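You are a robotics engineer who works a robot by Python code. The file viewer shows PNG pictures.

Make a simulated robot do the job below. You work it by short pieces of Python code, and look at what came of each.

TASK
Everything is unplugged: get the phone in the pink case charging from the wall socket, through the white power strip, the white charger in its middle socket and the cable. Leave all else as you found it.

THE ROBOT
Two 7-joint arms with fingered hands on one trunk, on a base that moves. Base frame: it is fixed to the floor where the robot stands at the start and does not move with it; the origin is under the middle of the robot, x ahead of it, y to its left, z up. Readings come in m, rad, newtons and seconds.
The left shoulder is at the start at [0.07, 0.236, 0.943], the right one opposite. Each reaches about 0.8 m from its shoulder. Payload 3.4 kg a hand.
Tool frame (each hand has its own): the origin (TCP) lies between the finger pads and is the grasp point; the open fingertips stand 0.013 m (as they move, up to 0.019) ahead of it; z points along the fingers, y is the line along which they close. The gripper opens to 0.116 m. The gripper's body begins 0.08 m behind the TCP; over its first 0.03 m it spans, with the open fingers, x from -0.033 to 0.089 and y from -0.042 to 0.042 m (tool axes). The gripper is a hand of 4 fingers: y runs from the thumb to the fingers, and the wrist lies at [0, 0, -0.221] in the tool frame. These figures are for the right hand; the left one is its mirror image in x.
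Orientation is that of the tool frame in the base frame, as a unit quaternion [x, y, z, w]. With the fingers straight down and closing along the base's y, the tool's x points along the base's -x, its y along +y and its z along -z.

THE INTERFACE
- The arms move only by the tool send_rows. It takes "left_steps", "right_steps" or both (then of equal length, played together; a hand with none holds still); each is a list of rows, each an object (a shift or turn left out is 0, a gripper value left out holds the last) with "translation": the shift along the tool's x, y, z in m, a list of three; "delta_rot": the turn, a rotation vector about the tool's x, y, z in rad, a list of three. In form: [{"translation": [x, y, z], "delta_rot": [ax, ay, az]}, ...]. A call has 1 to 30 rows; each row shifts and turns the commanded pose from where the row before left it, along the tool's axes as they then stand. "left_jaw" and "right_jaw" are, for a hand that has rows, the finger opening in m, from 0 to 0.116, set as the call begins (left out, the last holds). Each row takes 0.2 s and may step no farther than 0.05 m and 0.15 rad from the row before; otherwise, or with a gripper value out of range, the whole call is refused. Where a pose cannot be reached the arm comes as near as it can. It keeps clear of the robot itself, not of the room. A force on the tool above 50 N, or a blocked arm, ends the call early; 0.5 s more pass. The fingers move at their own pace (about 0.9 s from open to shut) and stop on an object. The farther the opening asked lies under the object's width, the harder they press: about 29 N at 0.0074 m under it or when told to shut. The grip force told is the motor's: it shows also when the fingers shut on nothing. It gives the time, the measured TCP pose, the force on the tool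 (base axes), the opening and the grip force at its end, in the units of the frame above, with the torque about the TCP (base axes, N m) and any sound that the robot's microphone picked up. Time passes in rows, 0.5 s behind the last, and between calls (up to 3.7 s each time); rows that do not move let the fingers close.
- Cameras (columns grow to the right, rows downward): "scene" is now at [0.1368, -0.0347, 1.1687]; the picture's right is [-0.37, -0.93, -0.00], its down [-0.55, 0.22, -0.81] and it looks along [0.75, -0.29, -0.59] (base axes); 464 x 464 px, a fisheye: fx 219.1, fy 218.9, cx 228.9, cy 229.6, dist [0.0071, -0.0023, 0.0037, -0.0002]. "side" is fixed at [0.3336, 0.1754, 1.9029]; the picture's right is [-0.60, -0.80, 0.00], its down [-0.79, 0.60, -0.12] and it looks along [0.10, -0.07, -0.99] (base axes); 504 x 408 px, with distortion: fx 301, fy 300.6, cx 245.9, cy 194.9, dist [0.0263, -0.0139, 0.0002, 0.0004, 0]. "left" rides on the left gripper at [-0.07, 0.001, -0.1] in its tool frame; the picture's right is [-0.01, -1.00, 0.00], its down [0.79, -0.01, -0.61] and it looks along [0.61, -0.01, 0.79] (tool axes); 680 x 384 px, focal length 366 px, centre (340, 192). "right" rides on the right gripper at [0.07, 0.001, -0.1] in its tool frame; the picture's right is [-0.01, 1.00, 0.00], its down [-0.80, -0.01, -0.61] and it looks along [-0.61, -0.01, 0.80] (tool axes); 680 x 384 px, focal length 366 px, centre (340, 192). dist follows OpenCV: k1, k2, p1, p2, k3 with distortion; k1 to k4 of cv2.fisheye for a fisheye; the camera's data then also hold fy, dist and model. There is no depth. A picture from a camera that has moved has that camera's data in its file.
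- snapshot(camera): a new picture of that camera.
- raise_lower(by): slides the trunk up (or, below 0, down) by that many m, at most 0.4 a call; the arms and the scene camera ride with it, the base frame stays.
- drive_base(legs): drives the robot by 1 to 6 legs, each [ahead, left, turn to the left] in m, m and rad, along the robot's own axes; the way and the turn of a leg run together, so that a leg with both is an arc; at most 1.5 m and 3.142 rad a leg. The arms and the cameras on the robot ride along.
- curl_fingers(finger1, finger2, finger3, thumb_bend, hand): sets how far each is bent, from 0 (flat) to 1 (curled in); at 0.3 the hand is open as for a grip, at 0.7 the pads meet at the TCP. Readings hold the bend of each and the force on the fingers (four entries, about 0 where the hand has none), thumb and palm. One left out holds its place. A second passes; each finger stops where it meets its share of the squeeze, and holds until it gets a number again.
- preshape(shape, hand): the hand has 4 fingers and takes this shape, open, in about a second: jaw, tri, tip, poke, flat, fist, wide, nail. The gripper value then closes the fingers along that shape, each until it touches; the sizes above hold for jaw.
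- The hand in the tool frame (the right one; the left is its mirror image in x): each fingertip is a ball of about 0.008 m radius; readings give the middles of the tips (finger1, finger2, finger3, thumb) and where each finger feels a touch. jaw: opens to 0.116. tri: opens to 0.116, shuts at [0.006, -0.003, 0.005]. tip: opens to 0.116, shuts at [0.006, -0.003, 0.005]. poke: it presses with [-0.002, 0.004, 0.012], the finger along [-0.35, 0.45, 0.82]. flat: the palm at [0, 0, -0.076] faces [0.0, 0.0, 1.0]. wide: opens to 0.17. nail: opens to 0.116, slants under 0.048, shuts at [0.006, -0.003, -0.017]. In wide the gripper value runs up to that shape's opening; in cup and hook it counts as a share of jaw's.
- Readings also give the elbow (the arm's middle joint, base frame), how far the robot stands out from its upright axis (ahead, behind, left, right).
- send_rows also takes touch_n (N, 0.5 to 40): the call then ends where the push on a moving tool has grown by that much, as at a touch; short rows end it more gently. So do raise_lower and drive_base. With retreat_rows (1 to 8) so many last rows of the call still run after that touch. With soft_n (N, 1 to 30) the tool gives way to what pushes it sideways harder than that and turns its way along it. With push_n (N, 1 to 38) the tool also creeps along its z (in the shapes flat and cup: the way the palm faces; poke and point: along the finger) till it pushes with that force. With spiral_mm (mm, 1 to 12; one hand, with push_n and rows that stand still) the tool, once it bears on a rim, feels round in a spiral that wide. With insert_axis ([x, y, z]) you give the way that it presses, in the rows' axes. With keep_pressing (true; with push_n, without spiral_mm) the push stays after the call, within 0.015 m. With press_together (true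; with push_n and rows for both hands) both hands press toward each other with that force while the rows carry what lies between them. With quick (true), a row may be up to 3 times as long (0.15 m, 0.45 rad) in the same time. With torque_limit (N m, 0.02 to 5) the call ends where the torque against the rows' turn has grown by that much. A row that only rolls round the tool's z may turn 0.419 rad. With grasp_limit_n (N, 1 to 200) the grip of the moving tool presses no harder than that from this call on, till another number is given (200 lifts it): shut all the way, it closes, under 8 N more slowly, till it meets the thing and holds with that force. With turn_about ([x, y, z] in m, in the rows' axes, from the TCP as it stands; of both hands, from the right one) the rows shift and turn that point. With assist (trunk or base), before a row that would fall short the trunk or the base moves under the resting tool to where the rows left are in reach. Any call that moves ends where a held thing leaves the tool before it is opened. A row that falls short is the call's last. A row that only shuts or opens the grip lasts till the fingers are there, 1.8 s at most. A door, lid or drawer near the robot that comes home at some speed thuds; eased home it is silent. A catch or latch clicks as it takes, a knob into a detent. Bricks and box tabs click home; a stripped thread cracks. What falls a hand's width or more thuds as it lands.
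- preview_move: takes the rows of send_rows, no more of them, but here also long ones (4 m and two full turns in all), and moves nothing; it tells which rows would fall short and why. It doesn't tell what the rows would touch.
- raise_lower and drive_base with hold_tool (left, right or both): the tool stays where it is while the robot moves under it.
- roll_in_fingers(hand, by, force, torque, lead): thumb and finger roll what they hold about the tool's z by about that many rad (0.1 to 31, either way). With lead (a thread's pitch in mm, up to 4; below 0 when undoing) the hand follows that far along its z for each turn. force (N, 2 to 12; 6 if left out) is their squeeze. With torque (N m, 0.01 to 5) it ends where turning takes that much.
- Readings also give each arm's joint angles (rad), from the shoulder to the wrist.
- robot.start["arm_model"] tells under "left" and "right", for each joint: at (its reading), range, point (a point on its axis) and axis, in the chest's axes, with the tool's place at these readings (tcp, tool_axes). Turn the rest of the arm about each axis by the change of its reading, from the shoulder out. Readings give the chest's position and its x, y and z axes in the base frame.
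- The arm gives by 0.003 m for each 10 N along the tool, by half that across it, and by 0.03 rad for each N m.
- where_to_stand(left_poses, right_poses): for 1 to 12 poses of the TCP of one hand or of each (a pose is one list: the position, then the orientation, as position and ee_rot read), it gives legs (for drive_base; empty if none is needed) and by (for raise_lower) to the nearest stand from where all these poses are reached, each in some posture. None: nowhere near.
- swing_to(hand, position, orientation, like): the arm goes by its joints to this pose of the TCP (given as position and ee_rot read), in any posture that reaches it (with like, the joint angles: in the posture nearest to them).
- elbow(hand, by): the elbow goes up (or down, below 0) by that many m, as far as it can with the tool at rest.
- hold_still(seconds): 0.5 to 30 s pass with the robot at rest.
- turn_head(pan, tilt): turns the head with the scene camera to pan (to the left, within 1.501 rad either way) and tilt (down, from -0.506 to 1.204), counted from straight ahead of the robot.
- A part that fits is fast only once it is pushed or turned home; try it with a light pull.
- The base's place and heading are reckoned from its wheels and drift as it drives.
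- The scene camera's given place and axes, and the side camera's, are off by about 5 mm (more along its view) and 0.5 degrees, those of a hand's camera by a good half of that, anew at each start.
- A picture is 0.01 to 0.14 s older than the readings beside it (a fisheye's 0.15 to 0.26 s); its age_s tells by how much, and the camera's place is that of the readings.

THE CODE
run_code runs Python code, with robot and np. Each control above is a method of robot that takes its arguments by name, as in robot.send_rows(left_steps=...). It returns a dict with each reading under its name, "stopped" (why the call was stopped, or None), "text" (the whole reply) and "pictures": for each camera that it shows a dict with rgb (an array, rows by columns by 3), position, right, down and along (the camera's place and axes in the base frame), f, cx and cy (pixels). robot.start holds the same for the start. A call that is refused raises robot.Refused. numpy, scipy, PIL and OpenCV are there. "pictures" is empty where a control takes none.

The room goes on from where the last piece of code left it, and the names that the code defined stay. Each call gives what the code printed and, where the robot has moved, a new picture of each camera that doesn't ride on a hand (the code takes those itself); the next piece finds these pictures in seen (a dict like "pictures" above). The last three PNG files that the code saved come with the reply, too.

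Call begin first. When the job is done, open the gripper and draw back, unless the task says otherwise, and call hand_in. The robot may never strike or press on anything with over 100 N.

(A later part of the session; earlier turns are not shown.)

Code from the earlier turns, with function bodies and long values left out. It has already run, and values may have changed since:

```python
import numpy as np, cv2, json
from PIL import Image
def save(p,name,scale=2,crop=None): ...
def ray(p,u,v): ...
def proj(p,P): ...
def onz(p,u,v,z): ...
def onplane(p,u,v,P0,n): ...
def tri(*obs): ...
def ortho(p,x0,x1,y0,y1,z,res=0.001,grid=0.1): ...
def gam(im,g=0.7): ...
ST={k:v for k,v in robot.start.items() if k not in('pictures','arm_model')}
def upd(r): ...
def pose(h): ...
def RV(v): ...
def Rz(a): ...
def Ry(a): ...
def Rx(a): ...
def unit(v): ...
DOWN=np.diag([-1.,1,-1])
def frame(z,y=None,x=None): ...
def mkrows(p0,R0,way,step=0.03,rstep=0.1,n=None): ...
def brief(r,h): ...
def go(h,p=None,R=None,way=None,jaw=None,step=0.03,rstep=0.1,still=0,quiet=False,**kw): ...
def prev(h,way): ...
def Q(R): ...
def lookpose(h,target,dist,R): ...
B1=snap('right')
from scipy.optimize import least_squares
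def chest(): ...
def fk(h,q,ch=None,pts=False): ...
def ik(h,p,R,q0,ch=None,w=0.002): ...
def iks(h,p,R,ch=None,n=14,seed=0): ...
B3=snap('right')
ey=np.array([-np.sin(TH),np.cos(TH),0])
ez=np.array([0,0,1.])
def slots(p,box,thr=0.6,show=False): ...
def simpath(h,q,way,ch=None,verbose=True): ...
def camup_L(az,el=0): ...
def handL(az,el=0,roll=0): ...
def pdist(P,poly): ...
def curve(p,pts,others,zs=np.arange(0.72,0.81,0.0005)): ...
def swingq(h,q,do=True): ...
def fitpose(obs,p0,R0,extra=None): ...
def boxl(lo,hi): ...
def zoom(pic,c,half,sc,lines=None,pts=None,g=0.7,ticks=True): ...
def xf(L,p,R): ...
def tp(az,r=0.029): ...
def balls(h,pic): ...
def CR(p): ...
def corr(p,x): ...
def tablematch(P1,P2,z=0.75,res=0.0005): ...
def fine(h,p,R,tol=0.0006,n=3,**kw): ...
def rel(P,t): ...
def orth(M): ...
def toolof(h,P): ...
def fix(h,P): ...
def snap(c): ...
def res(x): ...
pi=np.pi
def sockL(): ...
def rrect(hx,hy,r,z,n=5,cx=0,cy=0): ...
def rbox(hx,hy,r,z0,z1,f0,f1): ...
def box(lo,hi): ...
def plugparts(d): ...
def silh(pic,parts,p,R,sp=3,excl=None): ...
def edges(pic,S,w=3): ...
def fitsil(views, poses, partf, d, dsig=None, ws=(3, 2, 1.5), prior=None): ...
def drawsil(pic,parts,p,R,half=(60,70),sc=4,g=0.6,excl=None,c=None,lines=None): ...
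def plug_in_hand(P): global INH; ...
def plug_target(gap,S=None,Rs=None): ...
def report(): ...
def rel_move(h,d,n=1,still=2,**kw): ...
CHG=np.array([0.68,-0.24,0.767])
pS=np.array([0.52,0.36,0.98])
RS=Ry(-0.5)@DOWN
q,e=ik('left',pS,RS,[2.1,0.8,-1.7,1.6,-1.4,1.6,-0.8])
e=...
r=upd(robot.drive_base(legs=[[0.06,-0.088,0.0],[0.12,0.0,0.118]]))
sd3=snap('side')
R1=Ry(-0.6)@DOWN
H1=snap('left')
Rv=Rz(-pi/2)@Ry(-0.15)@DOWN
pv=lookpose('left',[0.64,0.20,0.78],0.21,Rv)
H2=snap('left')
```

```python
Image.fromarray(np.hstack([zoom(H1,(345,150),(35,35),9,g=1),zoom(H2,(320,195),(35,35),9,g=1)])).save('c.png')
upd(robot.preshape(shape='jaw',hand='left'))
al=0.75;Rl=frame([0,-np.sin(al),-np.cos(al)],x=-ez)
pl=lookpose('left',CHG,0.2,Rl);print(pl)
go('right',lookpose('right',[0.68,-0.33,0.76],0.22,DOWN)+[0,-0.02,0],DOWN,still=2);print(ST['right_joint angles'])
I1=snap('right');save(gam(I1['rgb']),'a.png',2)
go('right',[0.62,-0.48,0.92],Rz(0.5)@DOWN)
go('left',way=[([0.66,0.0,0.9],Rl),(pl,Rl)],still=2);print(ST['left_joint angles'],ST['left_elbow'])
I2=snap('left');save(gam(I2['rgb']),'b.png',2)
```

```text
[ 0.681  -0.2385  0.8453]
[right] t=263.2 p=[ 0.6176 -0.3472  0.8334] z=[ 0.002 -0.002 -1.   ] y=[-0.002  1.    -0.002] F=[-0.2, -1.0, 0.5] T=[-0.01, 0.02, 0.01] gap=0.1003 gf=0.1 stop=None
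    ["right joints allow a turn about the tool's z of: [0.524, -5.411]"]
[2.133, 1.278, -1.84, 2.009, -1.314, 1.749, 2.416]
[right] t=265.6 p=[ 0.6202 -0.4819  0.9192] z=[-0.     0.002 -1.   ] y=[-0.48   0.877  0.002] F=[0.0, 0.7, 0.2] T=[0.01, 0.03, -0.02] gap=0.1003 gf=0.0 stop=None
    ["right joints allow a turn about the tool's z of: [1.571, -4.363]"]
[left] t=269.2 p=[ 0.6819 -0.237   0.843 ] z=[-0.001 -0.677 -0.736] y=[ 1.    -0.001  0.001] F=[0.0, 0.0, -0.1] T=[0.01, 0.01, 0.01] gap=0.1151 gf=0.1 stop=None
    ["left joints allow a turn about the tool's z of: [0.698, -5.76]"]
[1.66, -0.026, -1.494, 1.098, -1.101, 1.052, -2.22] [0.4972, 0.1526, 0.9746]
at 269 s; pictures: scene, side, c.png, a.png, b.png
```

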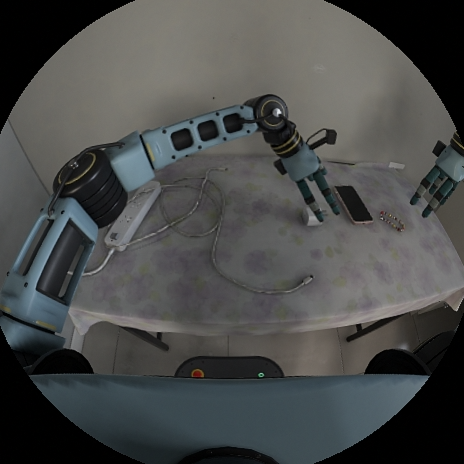

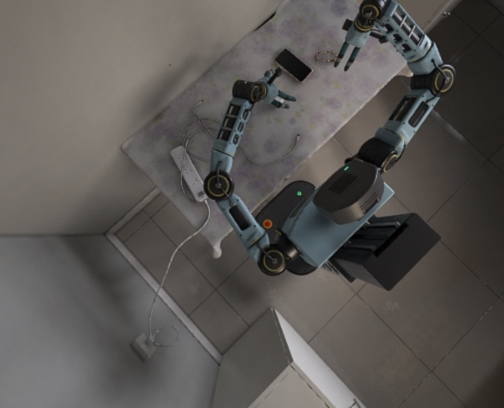

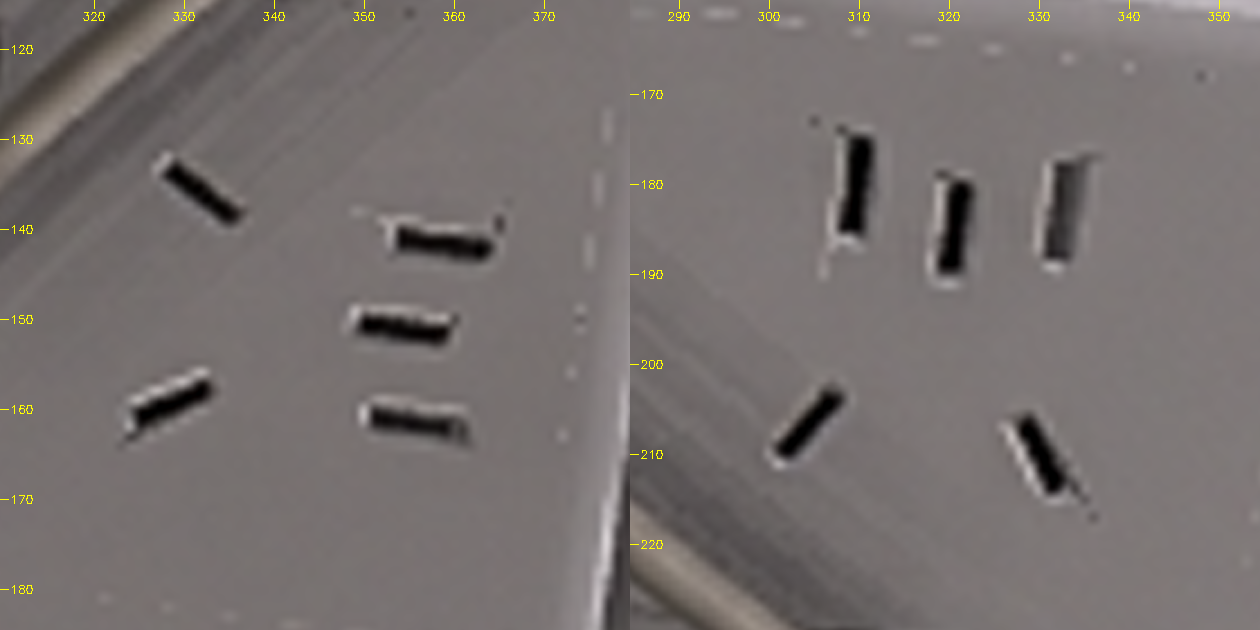

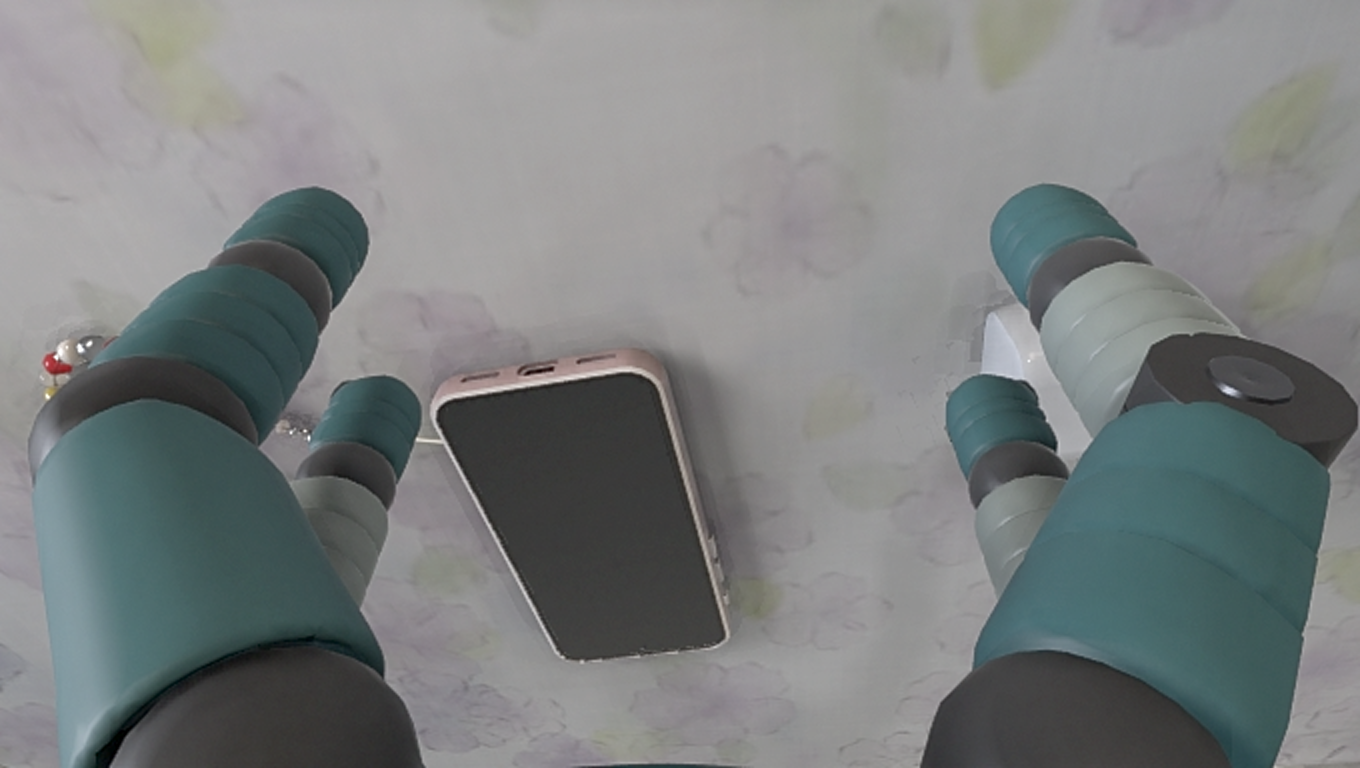

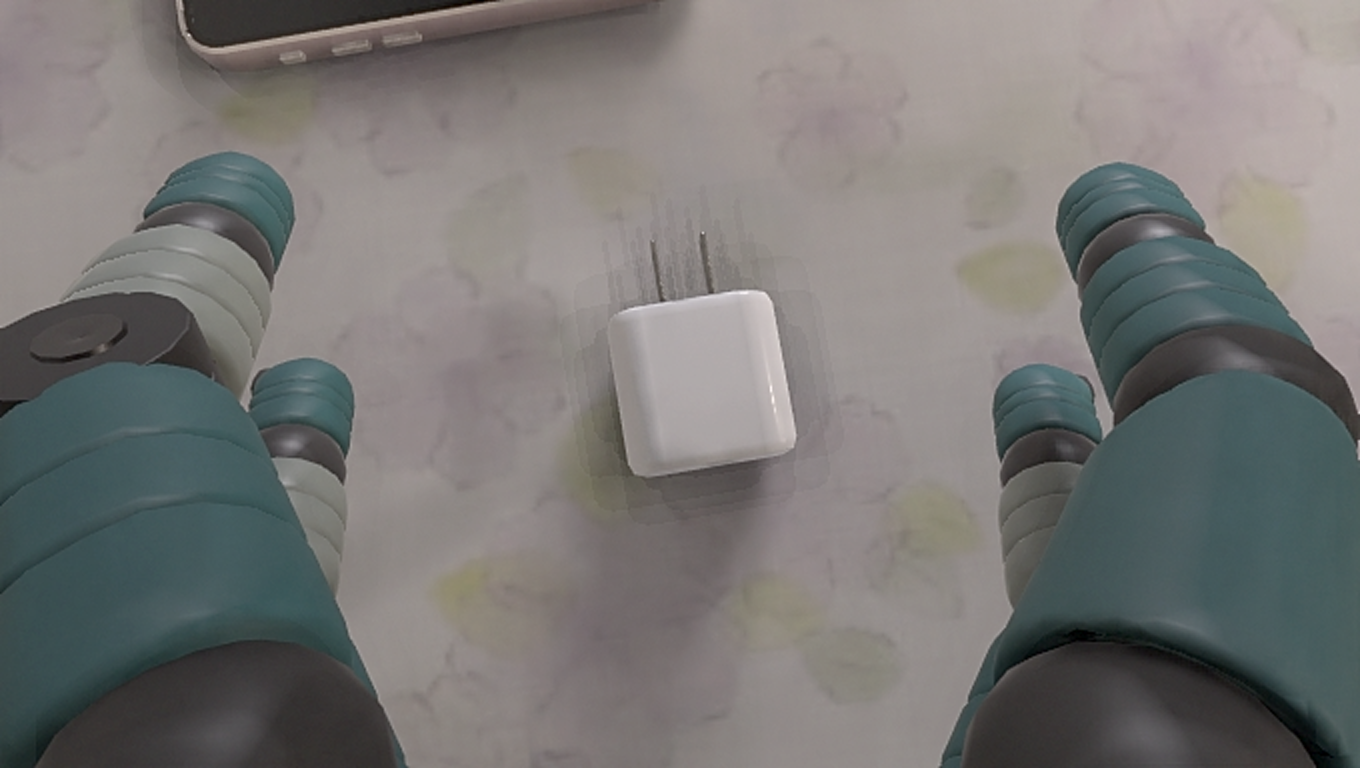

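```python
a=[(358.8,141.5),(356,161.5),(354.2,151),(331.8,135.7),(328.4,159.1)];b_=[(309.6,180.2),(332.7,183.2),(320.5,184.7),(304.2,206.8),(330,210.2)]
SL=np.array([tri((H1,*u),(H2,*v))[0] for u,v in zip(a,b_)]);print(SL,[tri((H1,*u),(H2,*v))[1] for u,v in zip(a,b_)])
far=tri((H1,687.5/2,107.5/2),(H2,425/2,391/2));near=tri((H1,643.5/2,424/2),(H2,776/2,435/2));print(far,near)
sx=unit((far[0]-near[0])*[1,1,0]);print('strip dir',np.arctan2(sx[1],sx[0]))
print('led',tri((H1,630/2,650/2),(H2,1026/2,450/2)))
al=0.15;Rl2=frame([0.1,-np.sin(al),-np.cos(al)],x=ey)
Rl2=Rz(0.13)@frame([0,-np.sin(1.0),-np.cos(1.0)],x=-ez)
go('left',[0.665,-0.155,0.815],Rz(0.13)@frame([0,-np.sin(0.9),-np.cos(0.9)],x=-ez),still=2)
I3=snap('left');save(gam(I3['rgb']),'a.png',2)
```

```text
[[0.6574 0.1966 0.7782]
 [0.6445 0.1982 0.7782]
 [0.6514 0.1995 0.7778]
 [0.661  0.2141 0.7778]
 [0.6459 0.2162 0.7778]] [[0.0006, 0.0006], [0.0006, 0.0006], [0.0006, 0.0006], [0.0005, 0.0005], [0.0006, 0.0006]]
(array([0.7128, 0.2069, 0.7788]), [0.0005, 0.0005]) (array([0.6115, 0.2203, 0.7784]), [0.0008, 0.0008])
strip dir -0.13168549809181979
led (array([0.5361, 0.2244, 0.7786]), [0.0011, 0.0011])
[left] t=270.4 p=[ 0.6682 -0.1549  0.8155] z=[ 0.103 -0.775 -0.623] y=[0.992 0.129 0.004] F=[-1.0, -0.1, 0.7] T=[0.0, 0.01, 0.02] gap=0.1151 gf=0.0 stop=None
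    ["left joints allow a turn about the tool's z of: [0.873, -6.283]"]
at 270 s; pictures: scene, side, a.png
```

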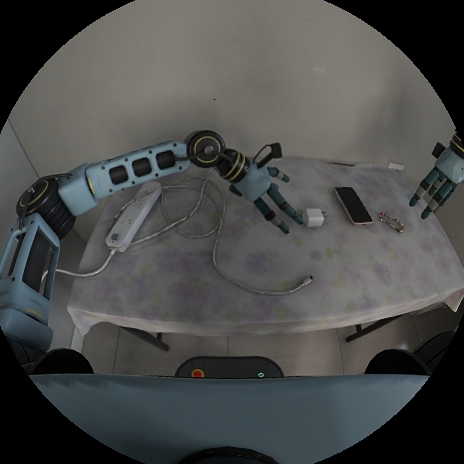

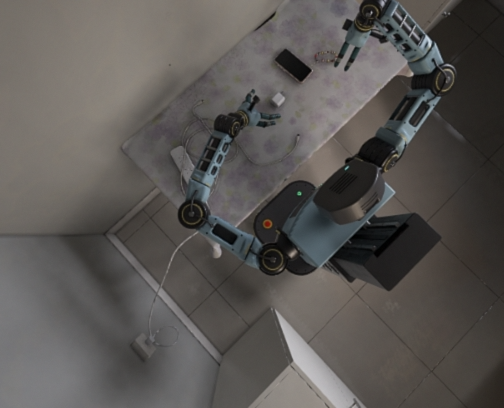

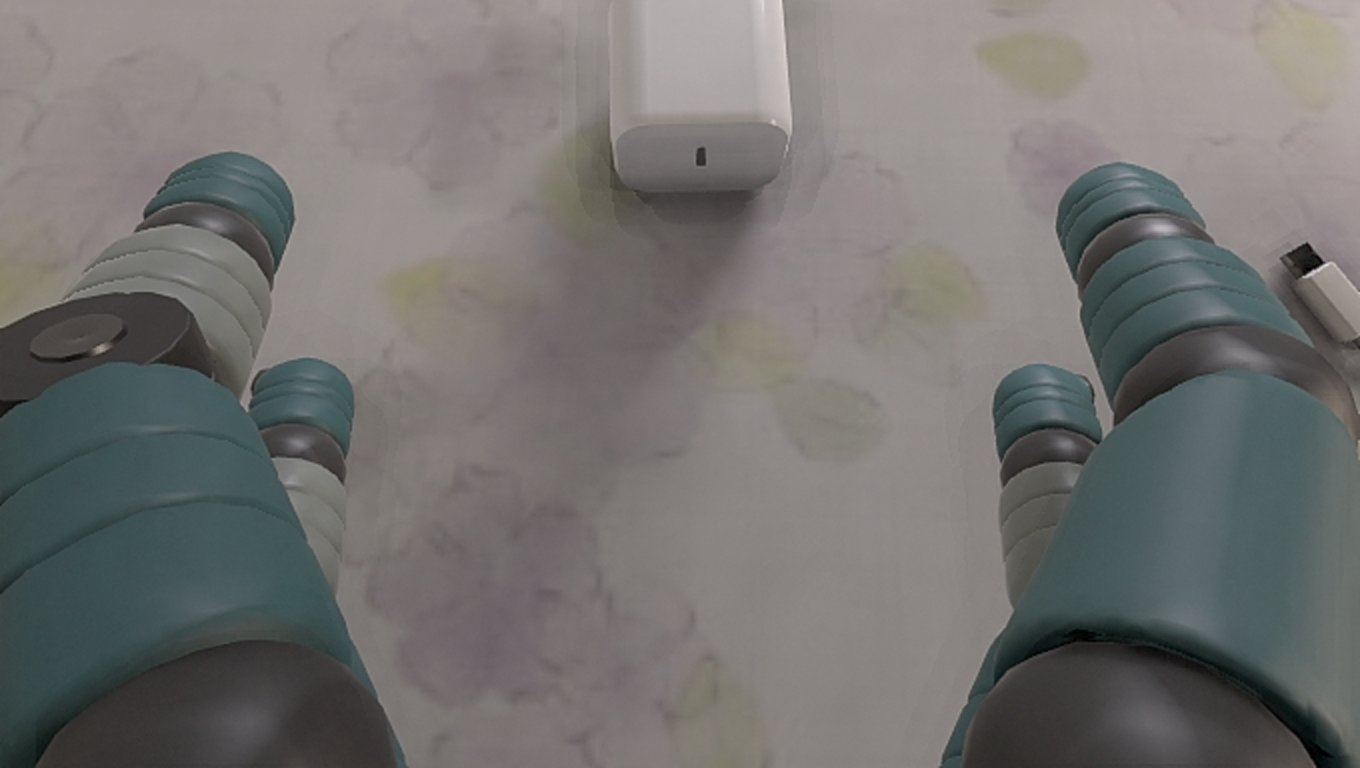

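```python
def chgparts(d):
    hx,hy,r,D,f0,f1,pl=d
    return [rbox(hx,hy,r,-D,0,f0,f1),box([-.0032,.0056,0],[.0032,.0071,pl]),box([-.0032,-.0071,0],[.0032,-.0056,pl])]
Rc0=Rz(0.135)@frame([0,-1,0],x=-ez);pc0=onz(I2,343,148,0.7645)
dC=[.0135,.021,.009,.042,.0015,.0015,.016]
inimg=lambda q:q[1]<3
B1c,B3c=fix('right',B1),fix('right',B3)
print(pc0)
ps,dC1=fitsil([(I2,0,None),(I3,0,inimg)],[(pc0,Rc0)],chgparts,dC,np.full(7,0.001),ws=(6,4,2,1.5),prior=lambda ps:[300*ps[0][1][2,1],300*ps[0][1][2,2]])
print(ps,dC1)
ps2,dC1=fitsil([(I2,0,None),(I3,0,inimg),(B1c,1,None)],[ps[0],ps[0]],chgparts,dC1,np.full(7,0.001),ws=(8,5,3,2,1.5),prior=lambda ps:[300*ps[k][1][2,j] for k in(0,1) for j in(1,2)])
print(ps2,dC1)
Image.fromarray(np.hstack([drawsil(P,chgparts(dC1),*ps2[k],half=(65,75),sc=3.5) for P,k in((I2,0),(I3,0),(B1c,1))])).save('a.png')
```

```text
[ 0.6756 -0.2608  0.7645]
n [140, 56] med 0.34
[(array([ 0.6757, -0.2558,  0.7719]), array([[-0.0017,  0.9893,  0.1458],
       [-0.0003,  0.1458, -0.9893],
       [-1.    , -0.0017,  0.0001]]))] [ 0.0187  0.0209  0.0087  0.0394 -0.001   0.0041  0.0181]
n [123, 56, 103] med 0.42
[(array([ 0.6758, -0.2564,  0.7708]), array([[-0.0034,  0.9901,  0.1403],
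       [ 0.0001,  0.1403, -0.9901],
       [-1.    , -0.0033, -0.0006]])), (array([ 0.683 , -0.2519,  0.7614]), array([[-0.0003,  0.983 ,  0.1837],
       [-0.0019,  0.1837, -0.983 ],
       [-1.    , -0.0006,  0.0018]]))] [ 0.0166  0.0216  0.0097  0.0412 -0.0009  0.0037  0.0182]
at 270 s; pictures: a.png
```

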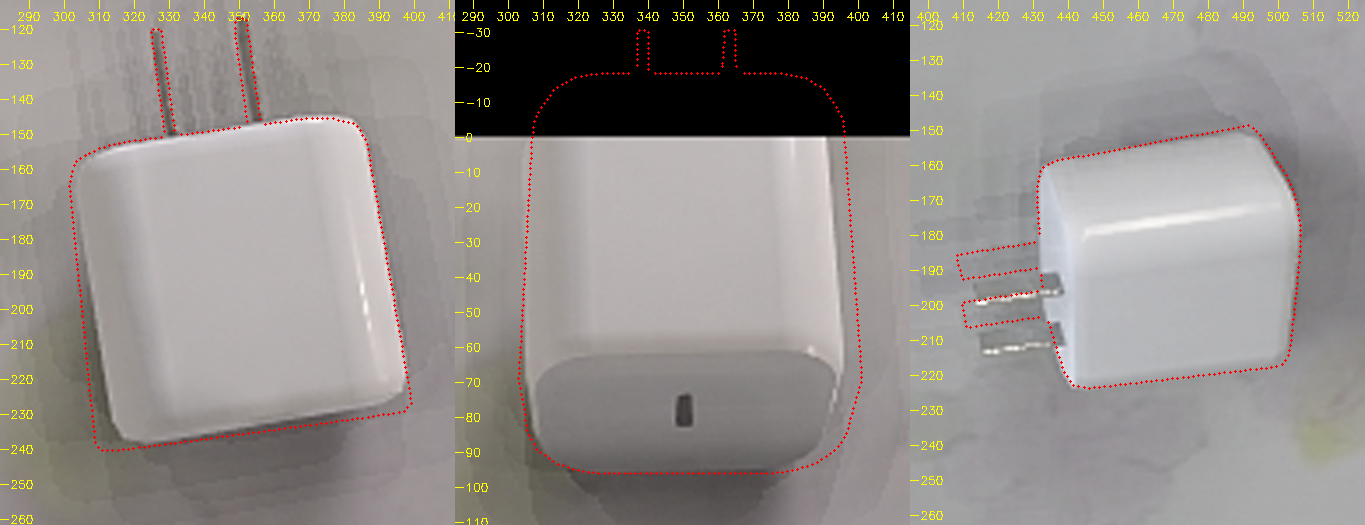

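```python
def res(x):
    p=x[:3];R=Rz(x[3])@frame([0,-1,0],x=-ez);hx,hy,D,pl=x[4:8];p2=p+np.r_[x[8:10],0]
    O=[(I2,p,(-.0032,.00635,pl),(326.5,120)),(I2,p,(-.0032,-.00635,pl),(351,116.3)),(I2,p,(-hx,0,-D+.001),(356,231.5)),(I2,p,(-hx,0,-.001),(343,148.3)),
       (I2,p,(-hx+.009,hy,-D/2),(308.5,196)),(I2,p,(-hx+.009,-hy,-D/2),(392.3,185)),
       (I3,p,(0,0,-D),(350.2,78.5)),(I3,p,(-hx+.001,0,-D),(350,62)),(I3,p,(hx-.001,0,-D),(350,95)),
       (B1c,p2,(-.0032,-.00635,pl),(413.5,199.5)),(B1c,p2,(-.0032,.00635,pl),(415.5,213.3)),(B1c,p2,(-.0032,-.00635,0),(438.3,195.8))]
    return np.r_[np.concatenate([proj(P,pp_+R@np.array(m))[0]-uv for P,pp_,m,uv in O]),(p[2]-hx-0.752)/0.001,(pl-.016)/.0005]
s_=least_squares(res,[0.6757,-0.2558,0.766,0.14,.0135,.0205,.042,.016,0,0],x_scale=[.001]*3+[.02]+[.001]*6);print(s_.x,s_.fun.round(1))
x=s_.x;pc=x[:3];Rc0=Rz(x[3])@frame([0,-1,0],x=-ez);dC=[x[4],x[5],.009,x[6],.0012,.0012,x[7]]
ps2,dC1=fitsil([(I2,0,None),(I3,0,inimg),(B1c,1,None)],[(pc,Rc0),(pc+np.r_[x[8:10],0],Rc0)],chgparts,dC,np.full(7,0.0004),ws=(1.5,1.5),prior=lambda ps:[300*ps[k][1][2,j] for k in(0,1) for j in(1,2)])
print(ps2,dC1)
Image.fromarray(np.hstack([drawsil(P,chgparts(dC1),*ps2[k],half=(65,75),sc=3.5) for P,k in((I2,0),(I3,0),(B1c,1))])).save('a.png')
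```

```text
[ 0.6757 -0.2581  0.769   0.1344  0.016   0.0213  0.0431  0.0167  0.0092  0.0066] [ 0.5  0.5  0.   1.3 -1.3 -0.1  0.8 -1.4 -2.  -0.3 -1.9  0.2  1.   1.1  2.4 -0.5  0.3 -0.   0.6 -0.4 -1.1 -0.2  0.5  0.6  1.   1.3]
n [111, 53, 50] med 0.46
[(array([ 0.6759, -0.2581,  0.7688]), array([[-0.0008,  0.9901,  0.1401],
       [ 0.0001,  0.1401, -0.9901],
       [-1.    , -0.0008, -0.0003]])), (array([ 0.6886, -0.2494,  0.764 ]), array([[ 0.0002,  0.988 ,  0.1547],
       [ 0.0002,  0.1547, -0.988 ],
       [-1.    ,  0.0002, -0.0002]]))] [0.0159 0.0217 0.0091 0.043  0.0008 0.0012 0.0168]
at 270 s; pictures: a.png
```

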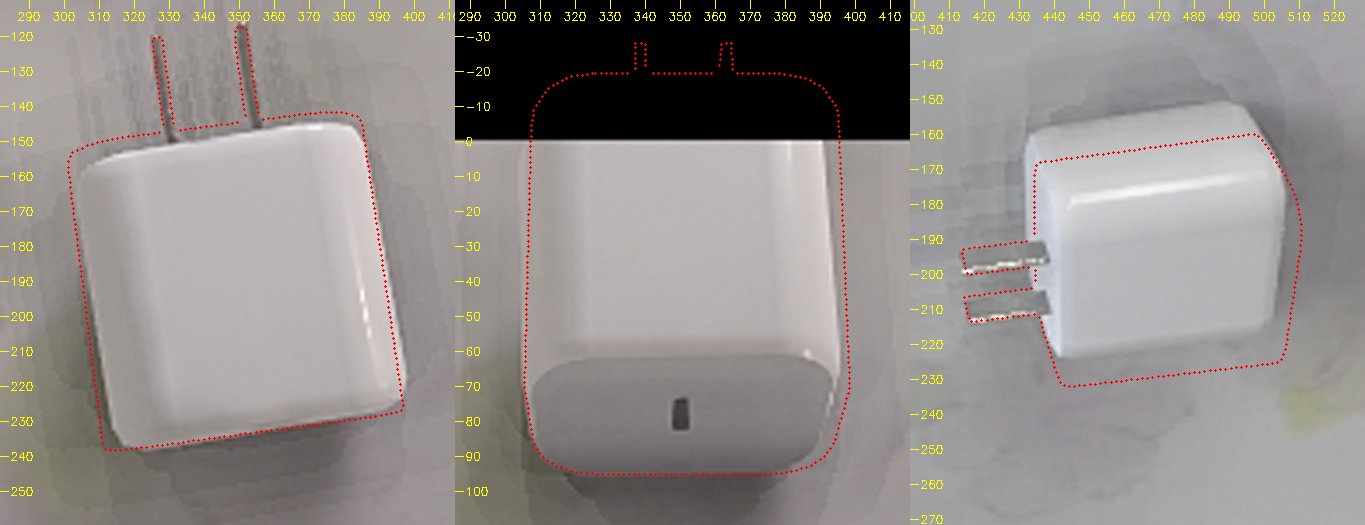

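```python
def chgparts(d):
    hx,hy,r,D,f0,f1,pl,ox,oy=d
    return [rbox(hx,hy,r,-D,0,f0,f1)+[ox,oy,0],box([-.0032,.0056,0],[.0032,.0071,pl]),box([-.0032,-.0071,0],[.0032,-.0056,pl])]
def res(x):
    p=x[:3];R=Rz(x[3])@frame([0,-1,0],x=-ez);hx,hy,D,pl=x[4:8];p2=p+np.r_[x[8:10],0];ox,oy=x[10:12]
    O=[(I2,p,(-.0032,.00635,pl),(326.5,120)),(I2,p,(-.0032,-.00635,pl),(351,116.3)),(I2,p,(ox-hx,oy,-D+.001),(356,231.5)),(I2,p,(ox-hx,oy,-.001),(343,148.3)),
       (I2,p,(ox-hx+.009,oy+hy,-D/2),(308.5,196)),(I2,p,(ox-hx+.009,oy-hy,-D/2),(392.3,185)),
       (I3,p,(ox,oy,-D),(350.2,78.5)),(I3,p,(ox-hx+.001,oy,-D),(350,62)),(I3,p,(ox+hx-.001,oy,-D),(350,95)),
       (B1c,p2,(-.0032,-.00635,pl),(413.5,199.5)),(B1c,p2,(-.0032,.00635,pl),(415.5,213.3)),(B1c,p2,(-.0032,-.00635,0),(438.3,195.8)),
       (B1c,p2,(ox-hx+.0015,oy+hy-.004,-.001),(442.5,223)),(B1c,p2,(ox-hx+.0015,oy+hy-.004,-D+.001),(501,214.5)),(B1c,p2,(ox+hx-.004,oy-hy+.0015,-.001),(434,160)),(B1c,p2,(ox+hx-.004,oy-hy+.0015,-D+.001),(492,151))]
    return np.r_[np.concatenate([proj(P,pp_+R@np.array(m))[0]-uv for P,pp_,m,uv in O]),(p[2]-ox-hx-0.751)/0.001,(pl-.016)/.0005]
s_=least_squares(res,[0.6757,-0.2558,0.766,0.14,.0135,.0205,.042,.016,0,0,0,0],x_scale=[.001]*3+[.02]+[.001]*8);print(s_.x,s_.fun.round(1))
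x=s_.x;pc=x[:3];Rc0=Rz(x[3])@frame([0,-1,0],x=-ez);dC=[x[4],x[5],.009,x[6],.0012,.0012,x[7],x[10],x[11]]
ps2,dC1=fitsil([(I2,0,None),(I3,0,inimg),(B1c,1,None)],[(pc,Rc0),(pc+np.r_[x[8:10],0],Rc0)],chgparts,dC,np.full(9,0.0005),ws=(2,1.5,1.5),prior=lambda ps:[300*ps[k][1][2,j] for k in(0,1) for j in(1,2)])
print(ps2,dC1)
Image.fromarray(np.hstack([drawsil(P,chgparts(dC1),*ps2[k],half=(65,75),sc=3.5) for P,k in((I2,0),(I3,0),(B1c,1))])).save('a.png')
```

```text
[ 0.676  -0.2571  0.7773  0.1452  0.0158  0.0208  0.0416  0.0159  0.0018  0.0032  0.0093 -0.0002] [-0.7 -0.6 -0.  -0.2 -1.2 -1.4  0.5  1.  -0.7  0.5 -3.3  0.5  1.4  1.2  2.8  0.   0.6 -0.2  1.  -0.9 -0.4 -0.1  0.8 -0.  -1.6  0.4 -0.4  2.3 -0.7
 -1.4  1.1 -0.   1.2 -0.3]
n [130, 60, 108] med 0.29
[(array([ 0.6758, -0.2567,  0.7767]), array([[-0.0004,  0.9868,  0.162 ],
       [-0.0005,  0.162 , -0.9868],
       [-1.    , -0.0005,  0.0004]])), (array([ 0.6783, -0.2534,  0.7761]), array([[-0.0002,  0.9827,  0.1853],
       [-0.0003,  0.1853, -0.9827],
       [-1.    , -0.0002,  0.0002]]))] [0.016  0.0206 0.0089 0.0417 0.0031 0.0012 0.0161 0.0096 0.0006]
at 270 s; pictures: a.png
```

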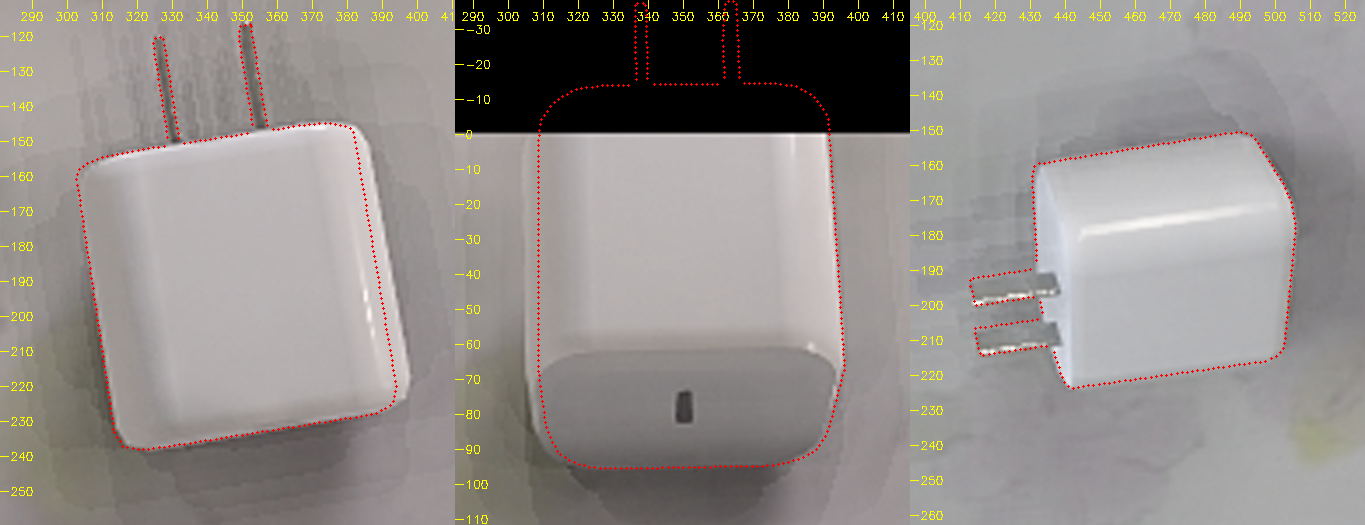

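```python
dC=dC1.copy();dC[1]=0.021;dC[8]=0;dC[4]=0.0015;CHP=ps2[0]
h1=np.array([(790,100),(740,155),(670,218),(600,282),(560,328),(527,378),(505,430),(496,490),(500,545),(520,598),(548,635)])/2
h2=np.array([(300,205),(360,265),(420,317),(480,365),(540,415),(600,462),(650,494),(700,517),(760,530),(820,528),(880,519),(930,510)])/2
CL=curve(H1,h1,[(H2,h2)],zs=np.arange(0.745,0.80,0.0005))
```

```text
[0.7123 0.1756 0.7875] [np.float64(0.1)] [np.float64(0.7875)]
[0.6947 0.1909 0.7905] [np.float64(0.1)] [np.float64(0.7905)]
[0.6759 0.2121 0.788 ] [np.float64(0.1)] [np.float64(0.788)]
[0.6565 0.2343 0.782 ] [np.float64(0.1)] [np.float64(0.782)]
[0.6418 0.2478 0.777 ] [np.float64(0.1)] [np.float64(0.777)]
[0.625  0.26   0.7705] [np.float64(0.2)] [np.float64(0.7705)]
[0.6063 0.2693 0.7625] [np.float64(0.2)] [np.float64(0.7625)]
[0.5831 0.2749 0.753 ] [np.float64(0.1)] [np.float64(0.753)]
[0.5614 0.2747 0.748 ] [np.float64(0.1)] [np.float64(0.748)]
[0.5436 0.2659 0.7545] [np.float64(10.8)] [np.float64(0.7545)]
[0.5363 0.253  0.77  ] [np.float64(33.6)] [np.float64(0.77)]
at 270 s; pictures: none, as the robot has not moved
```

```python
Rg=Rz(-0.84)@DOWN;pg=np.array([0.683,0.204,0.794])
go('left',way=[([0.66,-0.1,0.89],Rz(-1.3)@Ry(-0.4)@DOWN),(pg+[0,0,0.07],Rg)],jaw=0.03,still=1);print(ST['left_joint angles'])
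snap('left')
go('left',pg+[0,0,0.015],Rg,step=0.015,still=1,quiet=True);snap('left')
go('left',pg,Rg,step=0.005,still=1,touch_n=3)
P=snap('left');save(gam(P['rgb']),'a.png',1.6)
```

```text
[left] t=274.4 p=[0.6843 0.2078 0.8664] z=[-0.006  0.001 -1.   ] y=[ 0.748  0.664 -0.004] F=[0.0, 0.8, -0.7] T=[-0.03, 0.01, 0.02] gap=0.0293 gf=0.1 stop=None
    ["left joints allow a turn about the tool's z of: [1.047, -5.061]"]
[2.051, 0.688, -1.831, 1.353, -1.222, 1.707, -1.888]
[left] t=276.8 p=[0.6847 0.2056 0.7943] z=[ 0.    -0.004 -1.   ] y=[ 0.744  0.668 -0.003] F=[-0.2, 0.9, 0.1] T=[-0.01, 0.02, 0.01] gap=0.0298 gf=0.0 stop=None
    ["left joints allow a turn about the tool's z of: [1.047, -5.061]"]
at 277 s; pictures: scene, side, a.png
```

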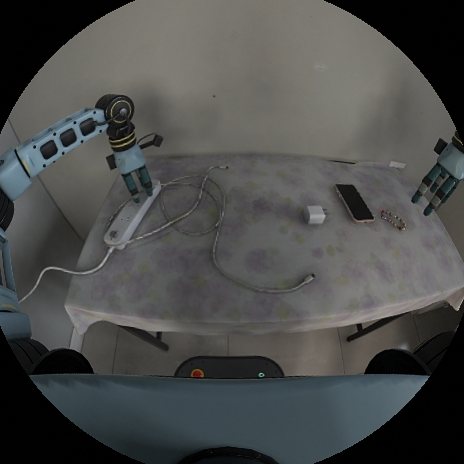

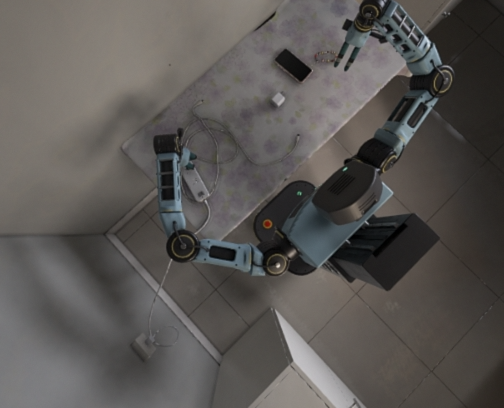

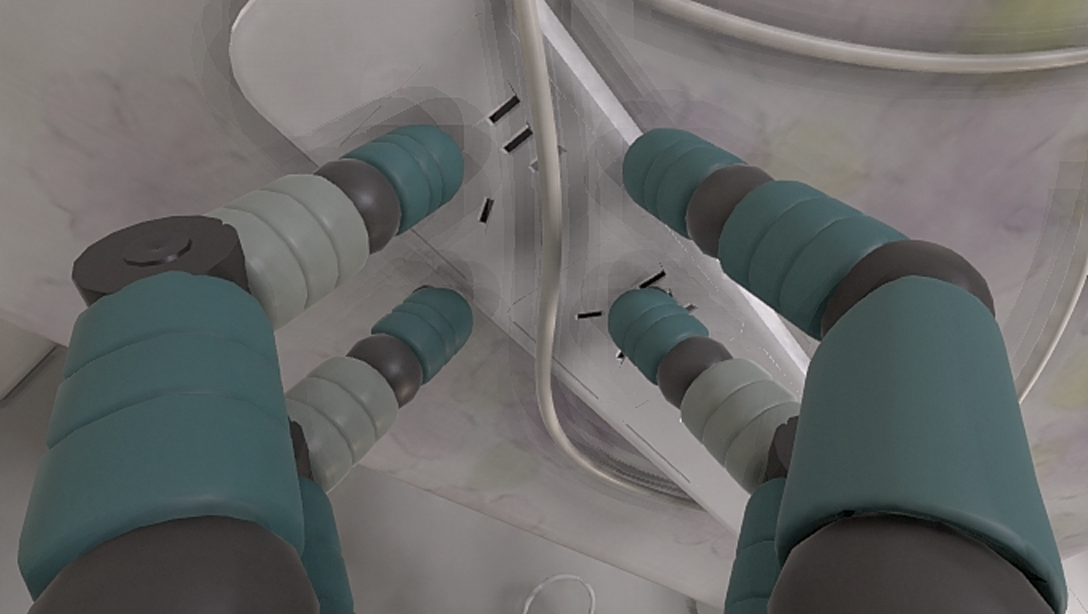

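```python
go('left',jaw=0.0,still=5,grasp_limit_n=15)
go('left',way=[(pg+[-0.005,0,0.03],Rg),(np.array([0.65,0.20,0.88]),Rz(-0.6)@DOWN)],step=0.012,still=1)
a=snap('scene');P=snap('left')
go('left',[0.59,0.17,0.90],Rz(-0.3)@DOWN,step=0.012,still=1)
b=snap('scene')
save(np.vstack([gam(a['rgb'][120:320,40:340]),gam(b['rgb'][120:320,40:340])]),'a.png',3.2);save(gam(P['rgb']),'b.png',1)
```

```text
[left] t=278.9 p=[0.6848 0.2055 0.7954] z=[-0.002 -0.004 -1.   ] y=[ 0.741  0.672 -0.004] F=[-1.0, -0.7, 3.0] T=[0.0, 0.1, 0.01] gap=0.0 gf=15.0 stop=None
    ["left joints allow a turn about the tool's z of: [1.047, -5.061]"]
[left] t=281.3 p=[0.652  0.2014 0.8785] z=[ 0.004  0.007 -1.   ] y=[0.569 0.823 0.008] F=[-0.7, -0.1, -0.2] T=[-0.01, -0.02, 0.0] gap=0.0 gf=14.9 stop=None
    ["left joints allow a turn about the tool's z of: [1.396, -4.712]"]
[left] t=283.0 p=[0.5887 0.171  0.8992] z=[-0.005 -0.003 -1.   ] y=[ 0.295  0.956 -0.005] F=[-0.5, 0.1, 0.1] T=[0.04, -0.01, 0.04] gap=0.0 gf=15.9 stop=None
    ["left joints allow a turn about the tool's z of: [1.92, -4.363]"]
at 283 s; pictures: scene, side, a.png, b.png
```

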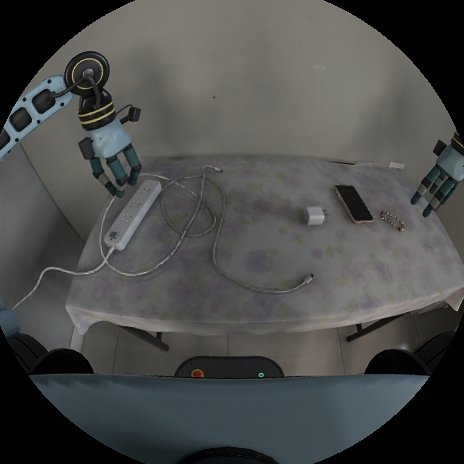

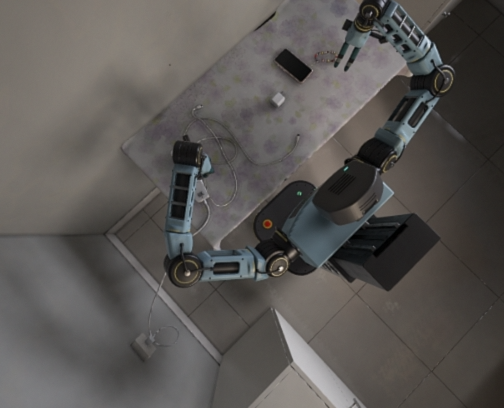

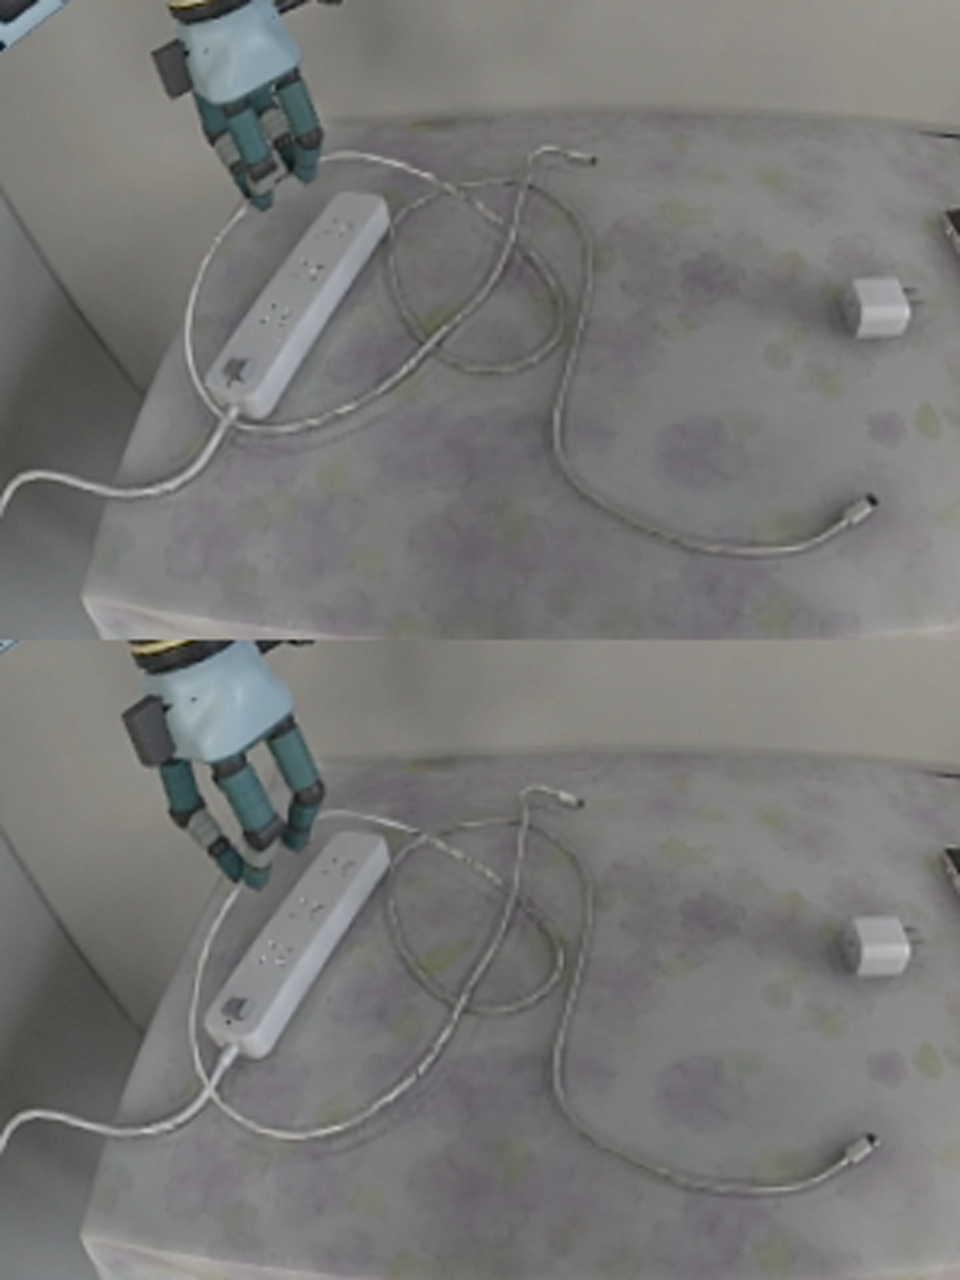

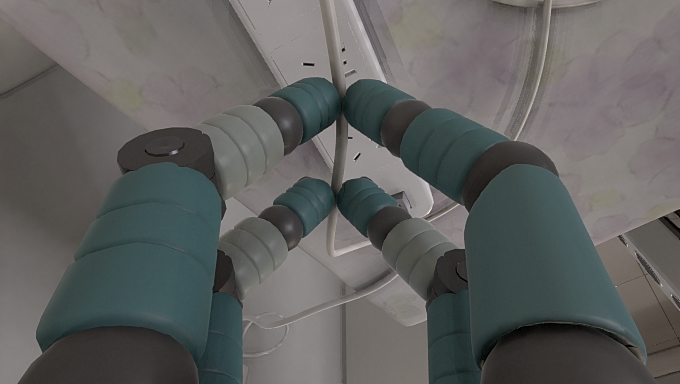

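```python
go('left',way=[([0.58,0.08,0.89],Rz(-0.1)@DOWN),([0.58,0.08,0.84],Rz(0.0)@DOWN)],step=0.012,still=1)
a=snap('scene')
go('left',[0.585,0.115,0.785],Rz(0.0)@DOWN,step=0.008,still=1,touch_n=4)
b=snap('scene')
save(np.vstack([gam(a['rgb'][130:330,40:340]),gam(b['rgb'][130:330,40:340])]),'a.png',3.2);save(gam(snap('left')['rgb']),'b.png',1)
```

```text
[left] t=286.1 p=[0.5831 0.0788 0.8413] z=[-0.     0.002 -1.   ] y=[-0.004  1.     0.002] F=[-0.2, -0.3, -0.6] T=[-0.01, 0.04, -0.01] gap=0.0 gf=15.5 stop=None
    ["left joints allow a turn about the tool's z of: [2.443, -3.84]"]
[left] t=289.4 p=[0.5844 0.1145 0.7852] z=[-0.     0.002 -1.   ] y=[-0.004  1.     0.002] F=[0.1, 0.1, 0.9] T=[-0.03, 0.0, -0.02] gap=0.0 gf=14.7 stop=None
    ["left joints allow a turn about the tool's z of: [2.443, -3.84]"]
at 289 s; pictures: scene, side, a.png, b.png
```

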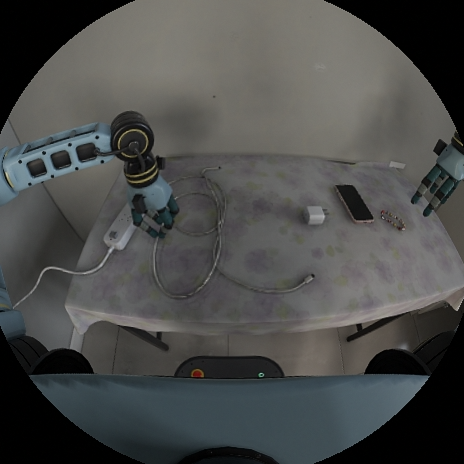

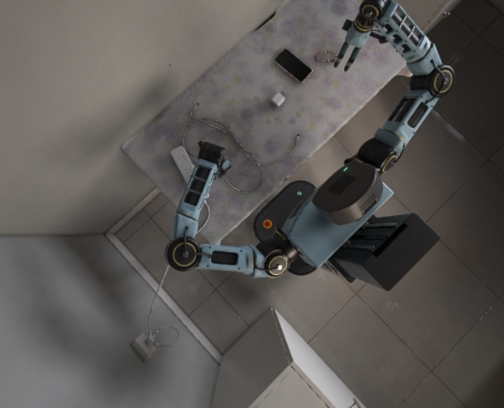

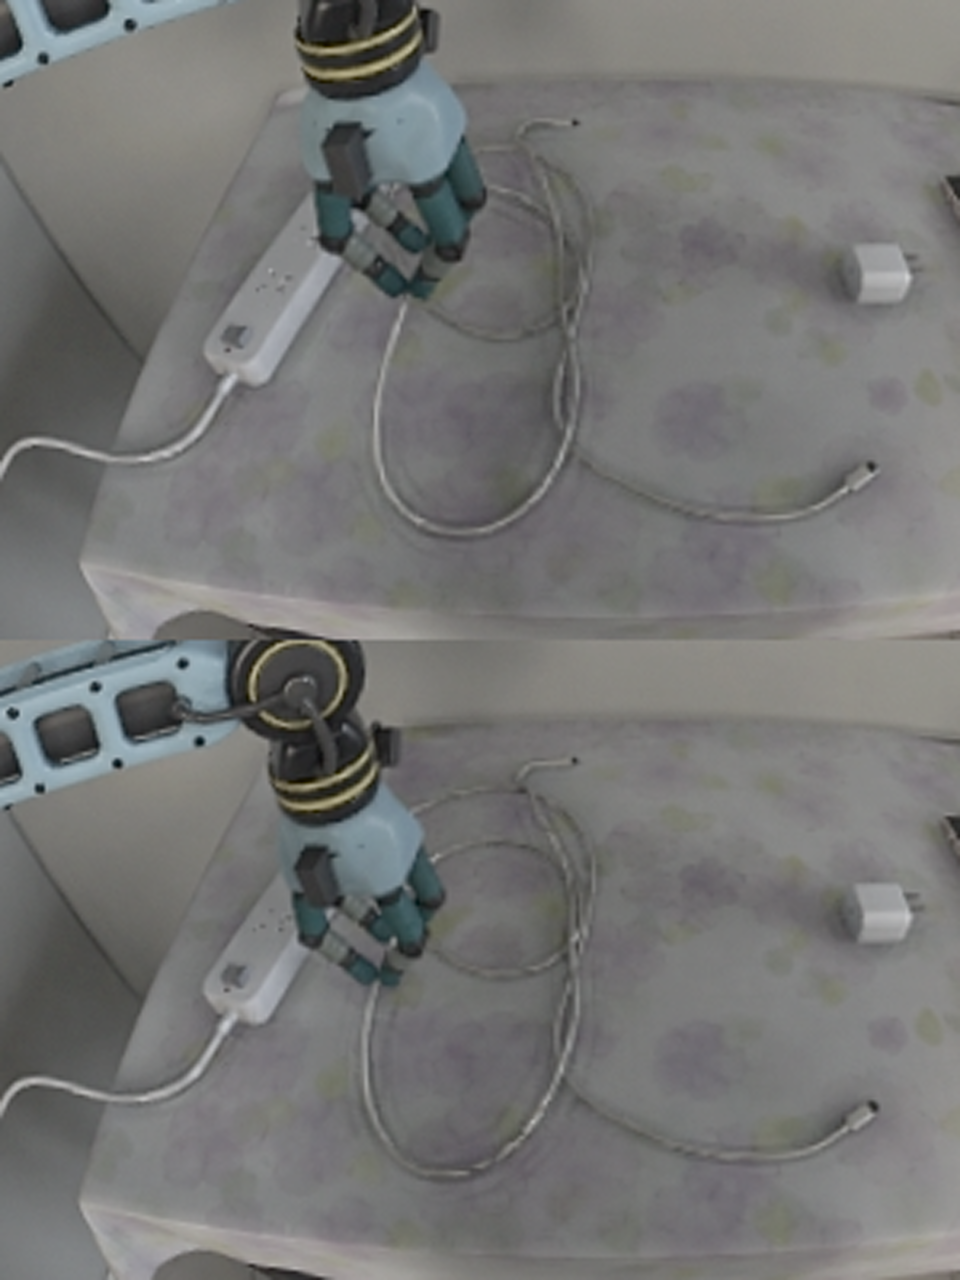

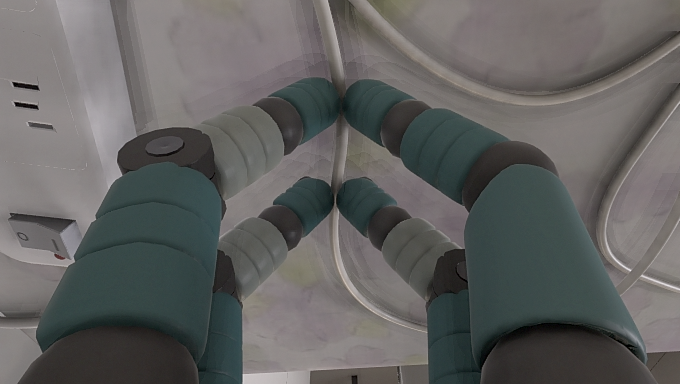

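```python
r=rel_move('left',[0,0,-0.026],n=13,touch_n=3);P=snap('left');print('touch',P['tool'][0],ST['left_fingertips'])
rel_move('left',[0,0,0.005],n=1)
go('left',jaw=0.03,still=4,grasp_limit_n=200)
rel_move('left',[0,0,0.09],n=5,still=0)
pc,Rc0=CHP
al=1.0
Rpick=frame(Rc0@[np.cos(al),0,np.sin(al)],x=-ez)   # tool z between down and the pins' way
grip=pc+Rc0@[dC[7]-0.001,0,-0.025]
ppick=grip-Rpick@[0.019,0,0.0045];print(grip,ppick,Rpick)
way=[([0.64,0.0,0.89],Rz(-0.9)@Ry(-0.5)@DOWN),(ppick+[0,0,0.05],Rpick)]
prev('left',way+[(ppick,Rpick)])
go('left',way=way,jaw=0.07,still=2);print(ST['left_joint angles'],ST['left_elbow'])
I4=snap('left');Image.fromarray(drawsil(I4,chgparts(dC),pc,Rc0,half=(130,100),sc=4)).save('a.png')
```

```text
[left] t=292.2 p=[0.5843 0.1159 0.7651] z=[-0.     0.002 -1.   ] y=[-0.004  1.     0.002] F=[-0.4, -0.1, 1.6] T=[-0.02, 0.04, 0.0] gap=0.0 gf=14.7 stop=stopped in row 11 (left hand): the force on the tool changed by as much as was asked; the commanded pose now lies on the row's line, as far along as the tool got
    ["left joints allow a turn about the tool's z of: [2.443, -3.84]", "stopped in row 11 (left hand): the force on the tool changed by as much as was asked; the commanded pose now lies on the row's line, as far along as the tool got"]
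touch [0.5828 0.1147 0.7675] [[-0.0197, 0.0075, 0.0059], [0.019, 0.0091, 0.0061], [0.0194, -0.0076, 0.0062], [-0.0179, -0.0081, 0.0057]]
[left] t=292.9 p=[0.5836 0.1168 0.7711] z=[-0.     0.002 -1.   ] y=[-0.004  1.     0.002] F=[0.0, 0.1, -0.4] T=[-0.01, 0.01, 0.01] gap=0.0 gf=14.8 stop=None
    ["left joints allow a turn about the tool's z of: [2.443, -3.84]"]
[left] t=294.7 p=[0.5834 0.117  0.7712] z=[-0.     0.002 -1.   ] y=[-0.004  1.     0.002] F=[0.0, 0.6, 0.6] T=[0.02, -0.03, -0.01] gap=0.0311 gf=0.0 stop=None
    ["left joints allow a turn about the tool's z of: [2.443, -3.84]"]
[left] t=296.2 p=[0.5831 0.1136 0.8617] z=[ 0.002  0.002 -1.   ] y=[-0.004  1.     0.002] F=[0.0, -0.2, -0.1] T=[0.02, 0.0, 0.01] gap=0.0311 gf=0.1 stop=None
    ["left joints allow a turn about the tool's z of: [2.443, -3.84]"]
[ 0.6717 -0.232   0.7681] [ 0.6728 -0.2384  0.7866] [[-0.0873  0.9869  0.136 ]
 [ 0.5329  0.1616 -0.8306]
 [-0.8417  0.     -0.54  ]]
9 every row is in reach
left fingertips at the last pose, as now bent (base frame): [[0.697, -0.248, 0.801], [0.693, -0.227, 0.769], [0.648, -0.235, 0.768], [0.651, -0.254, 0.8]]
[left] t=301.0 p=[ 0.6716 -0.2368  0.837 ] z=[ 0.136 -0.834 -0.535] y=[0.987 0.16  0.002] F=[0.4, -0.3, -1.1] T=[0.01, 0.0, 0.02] gap=0.0688 gf=0.1 stop=None
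    ["left joints allow a turn about the tool's z of: [1.047, -6.283]"]
[1.56, 0.197, -1.511, 1.471, -1.244, 0.663, -1.981] [0.4941, 0.2145, 0.9416]
at 301 s; pictures: scene, side, a.png
```

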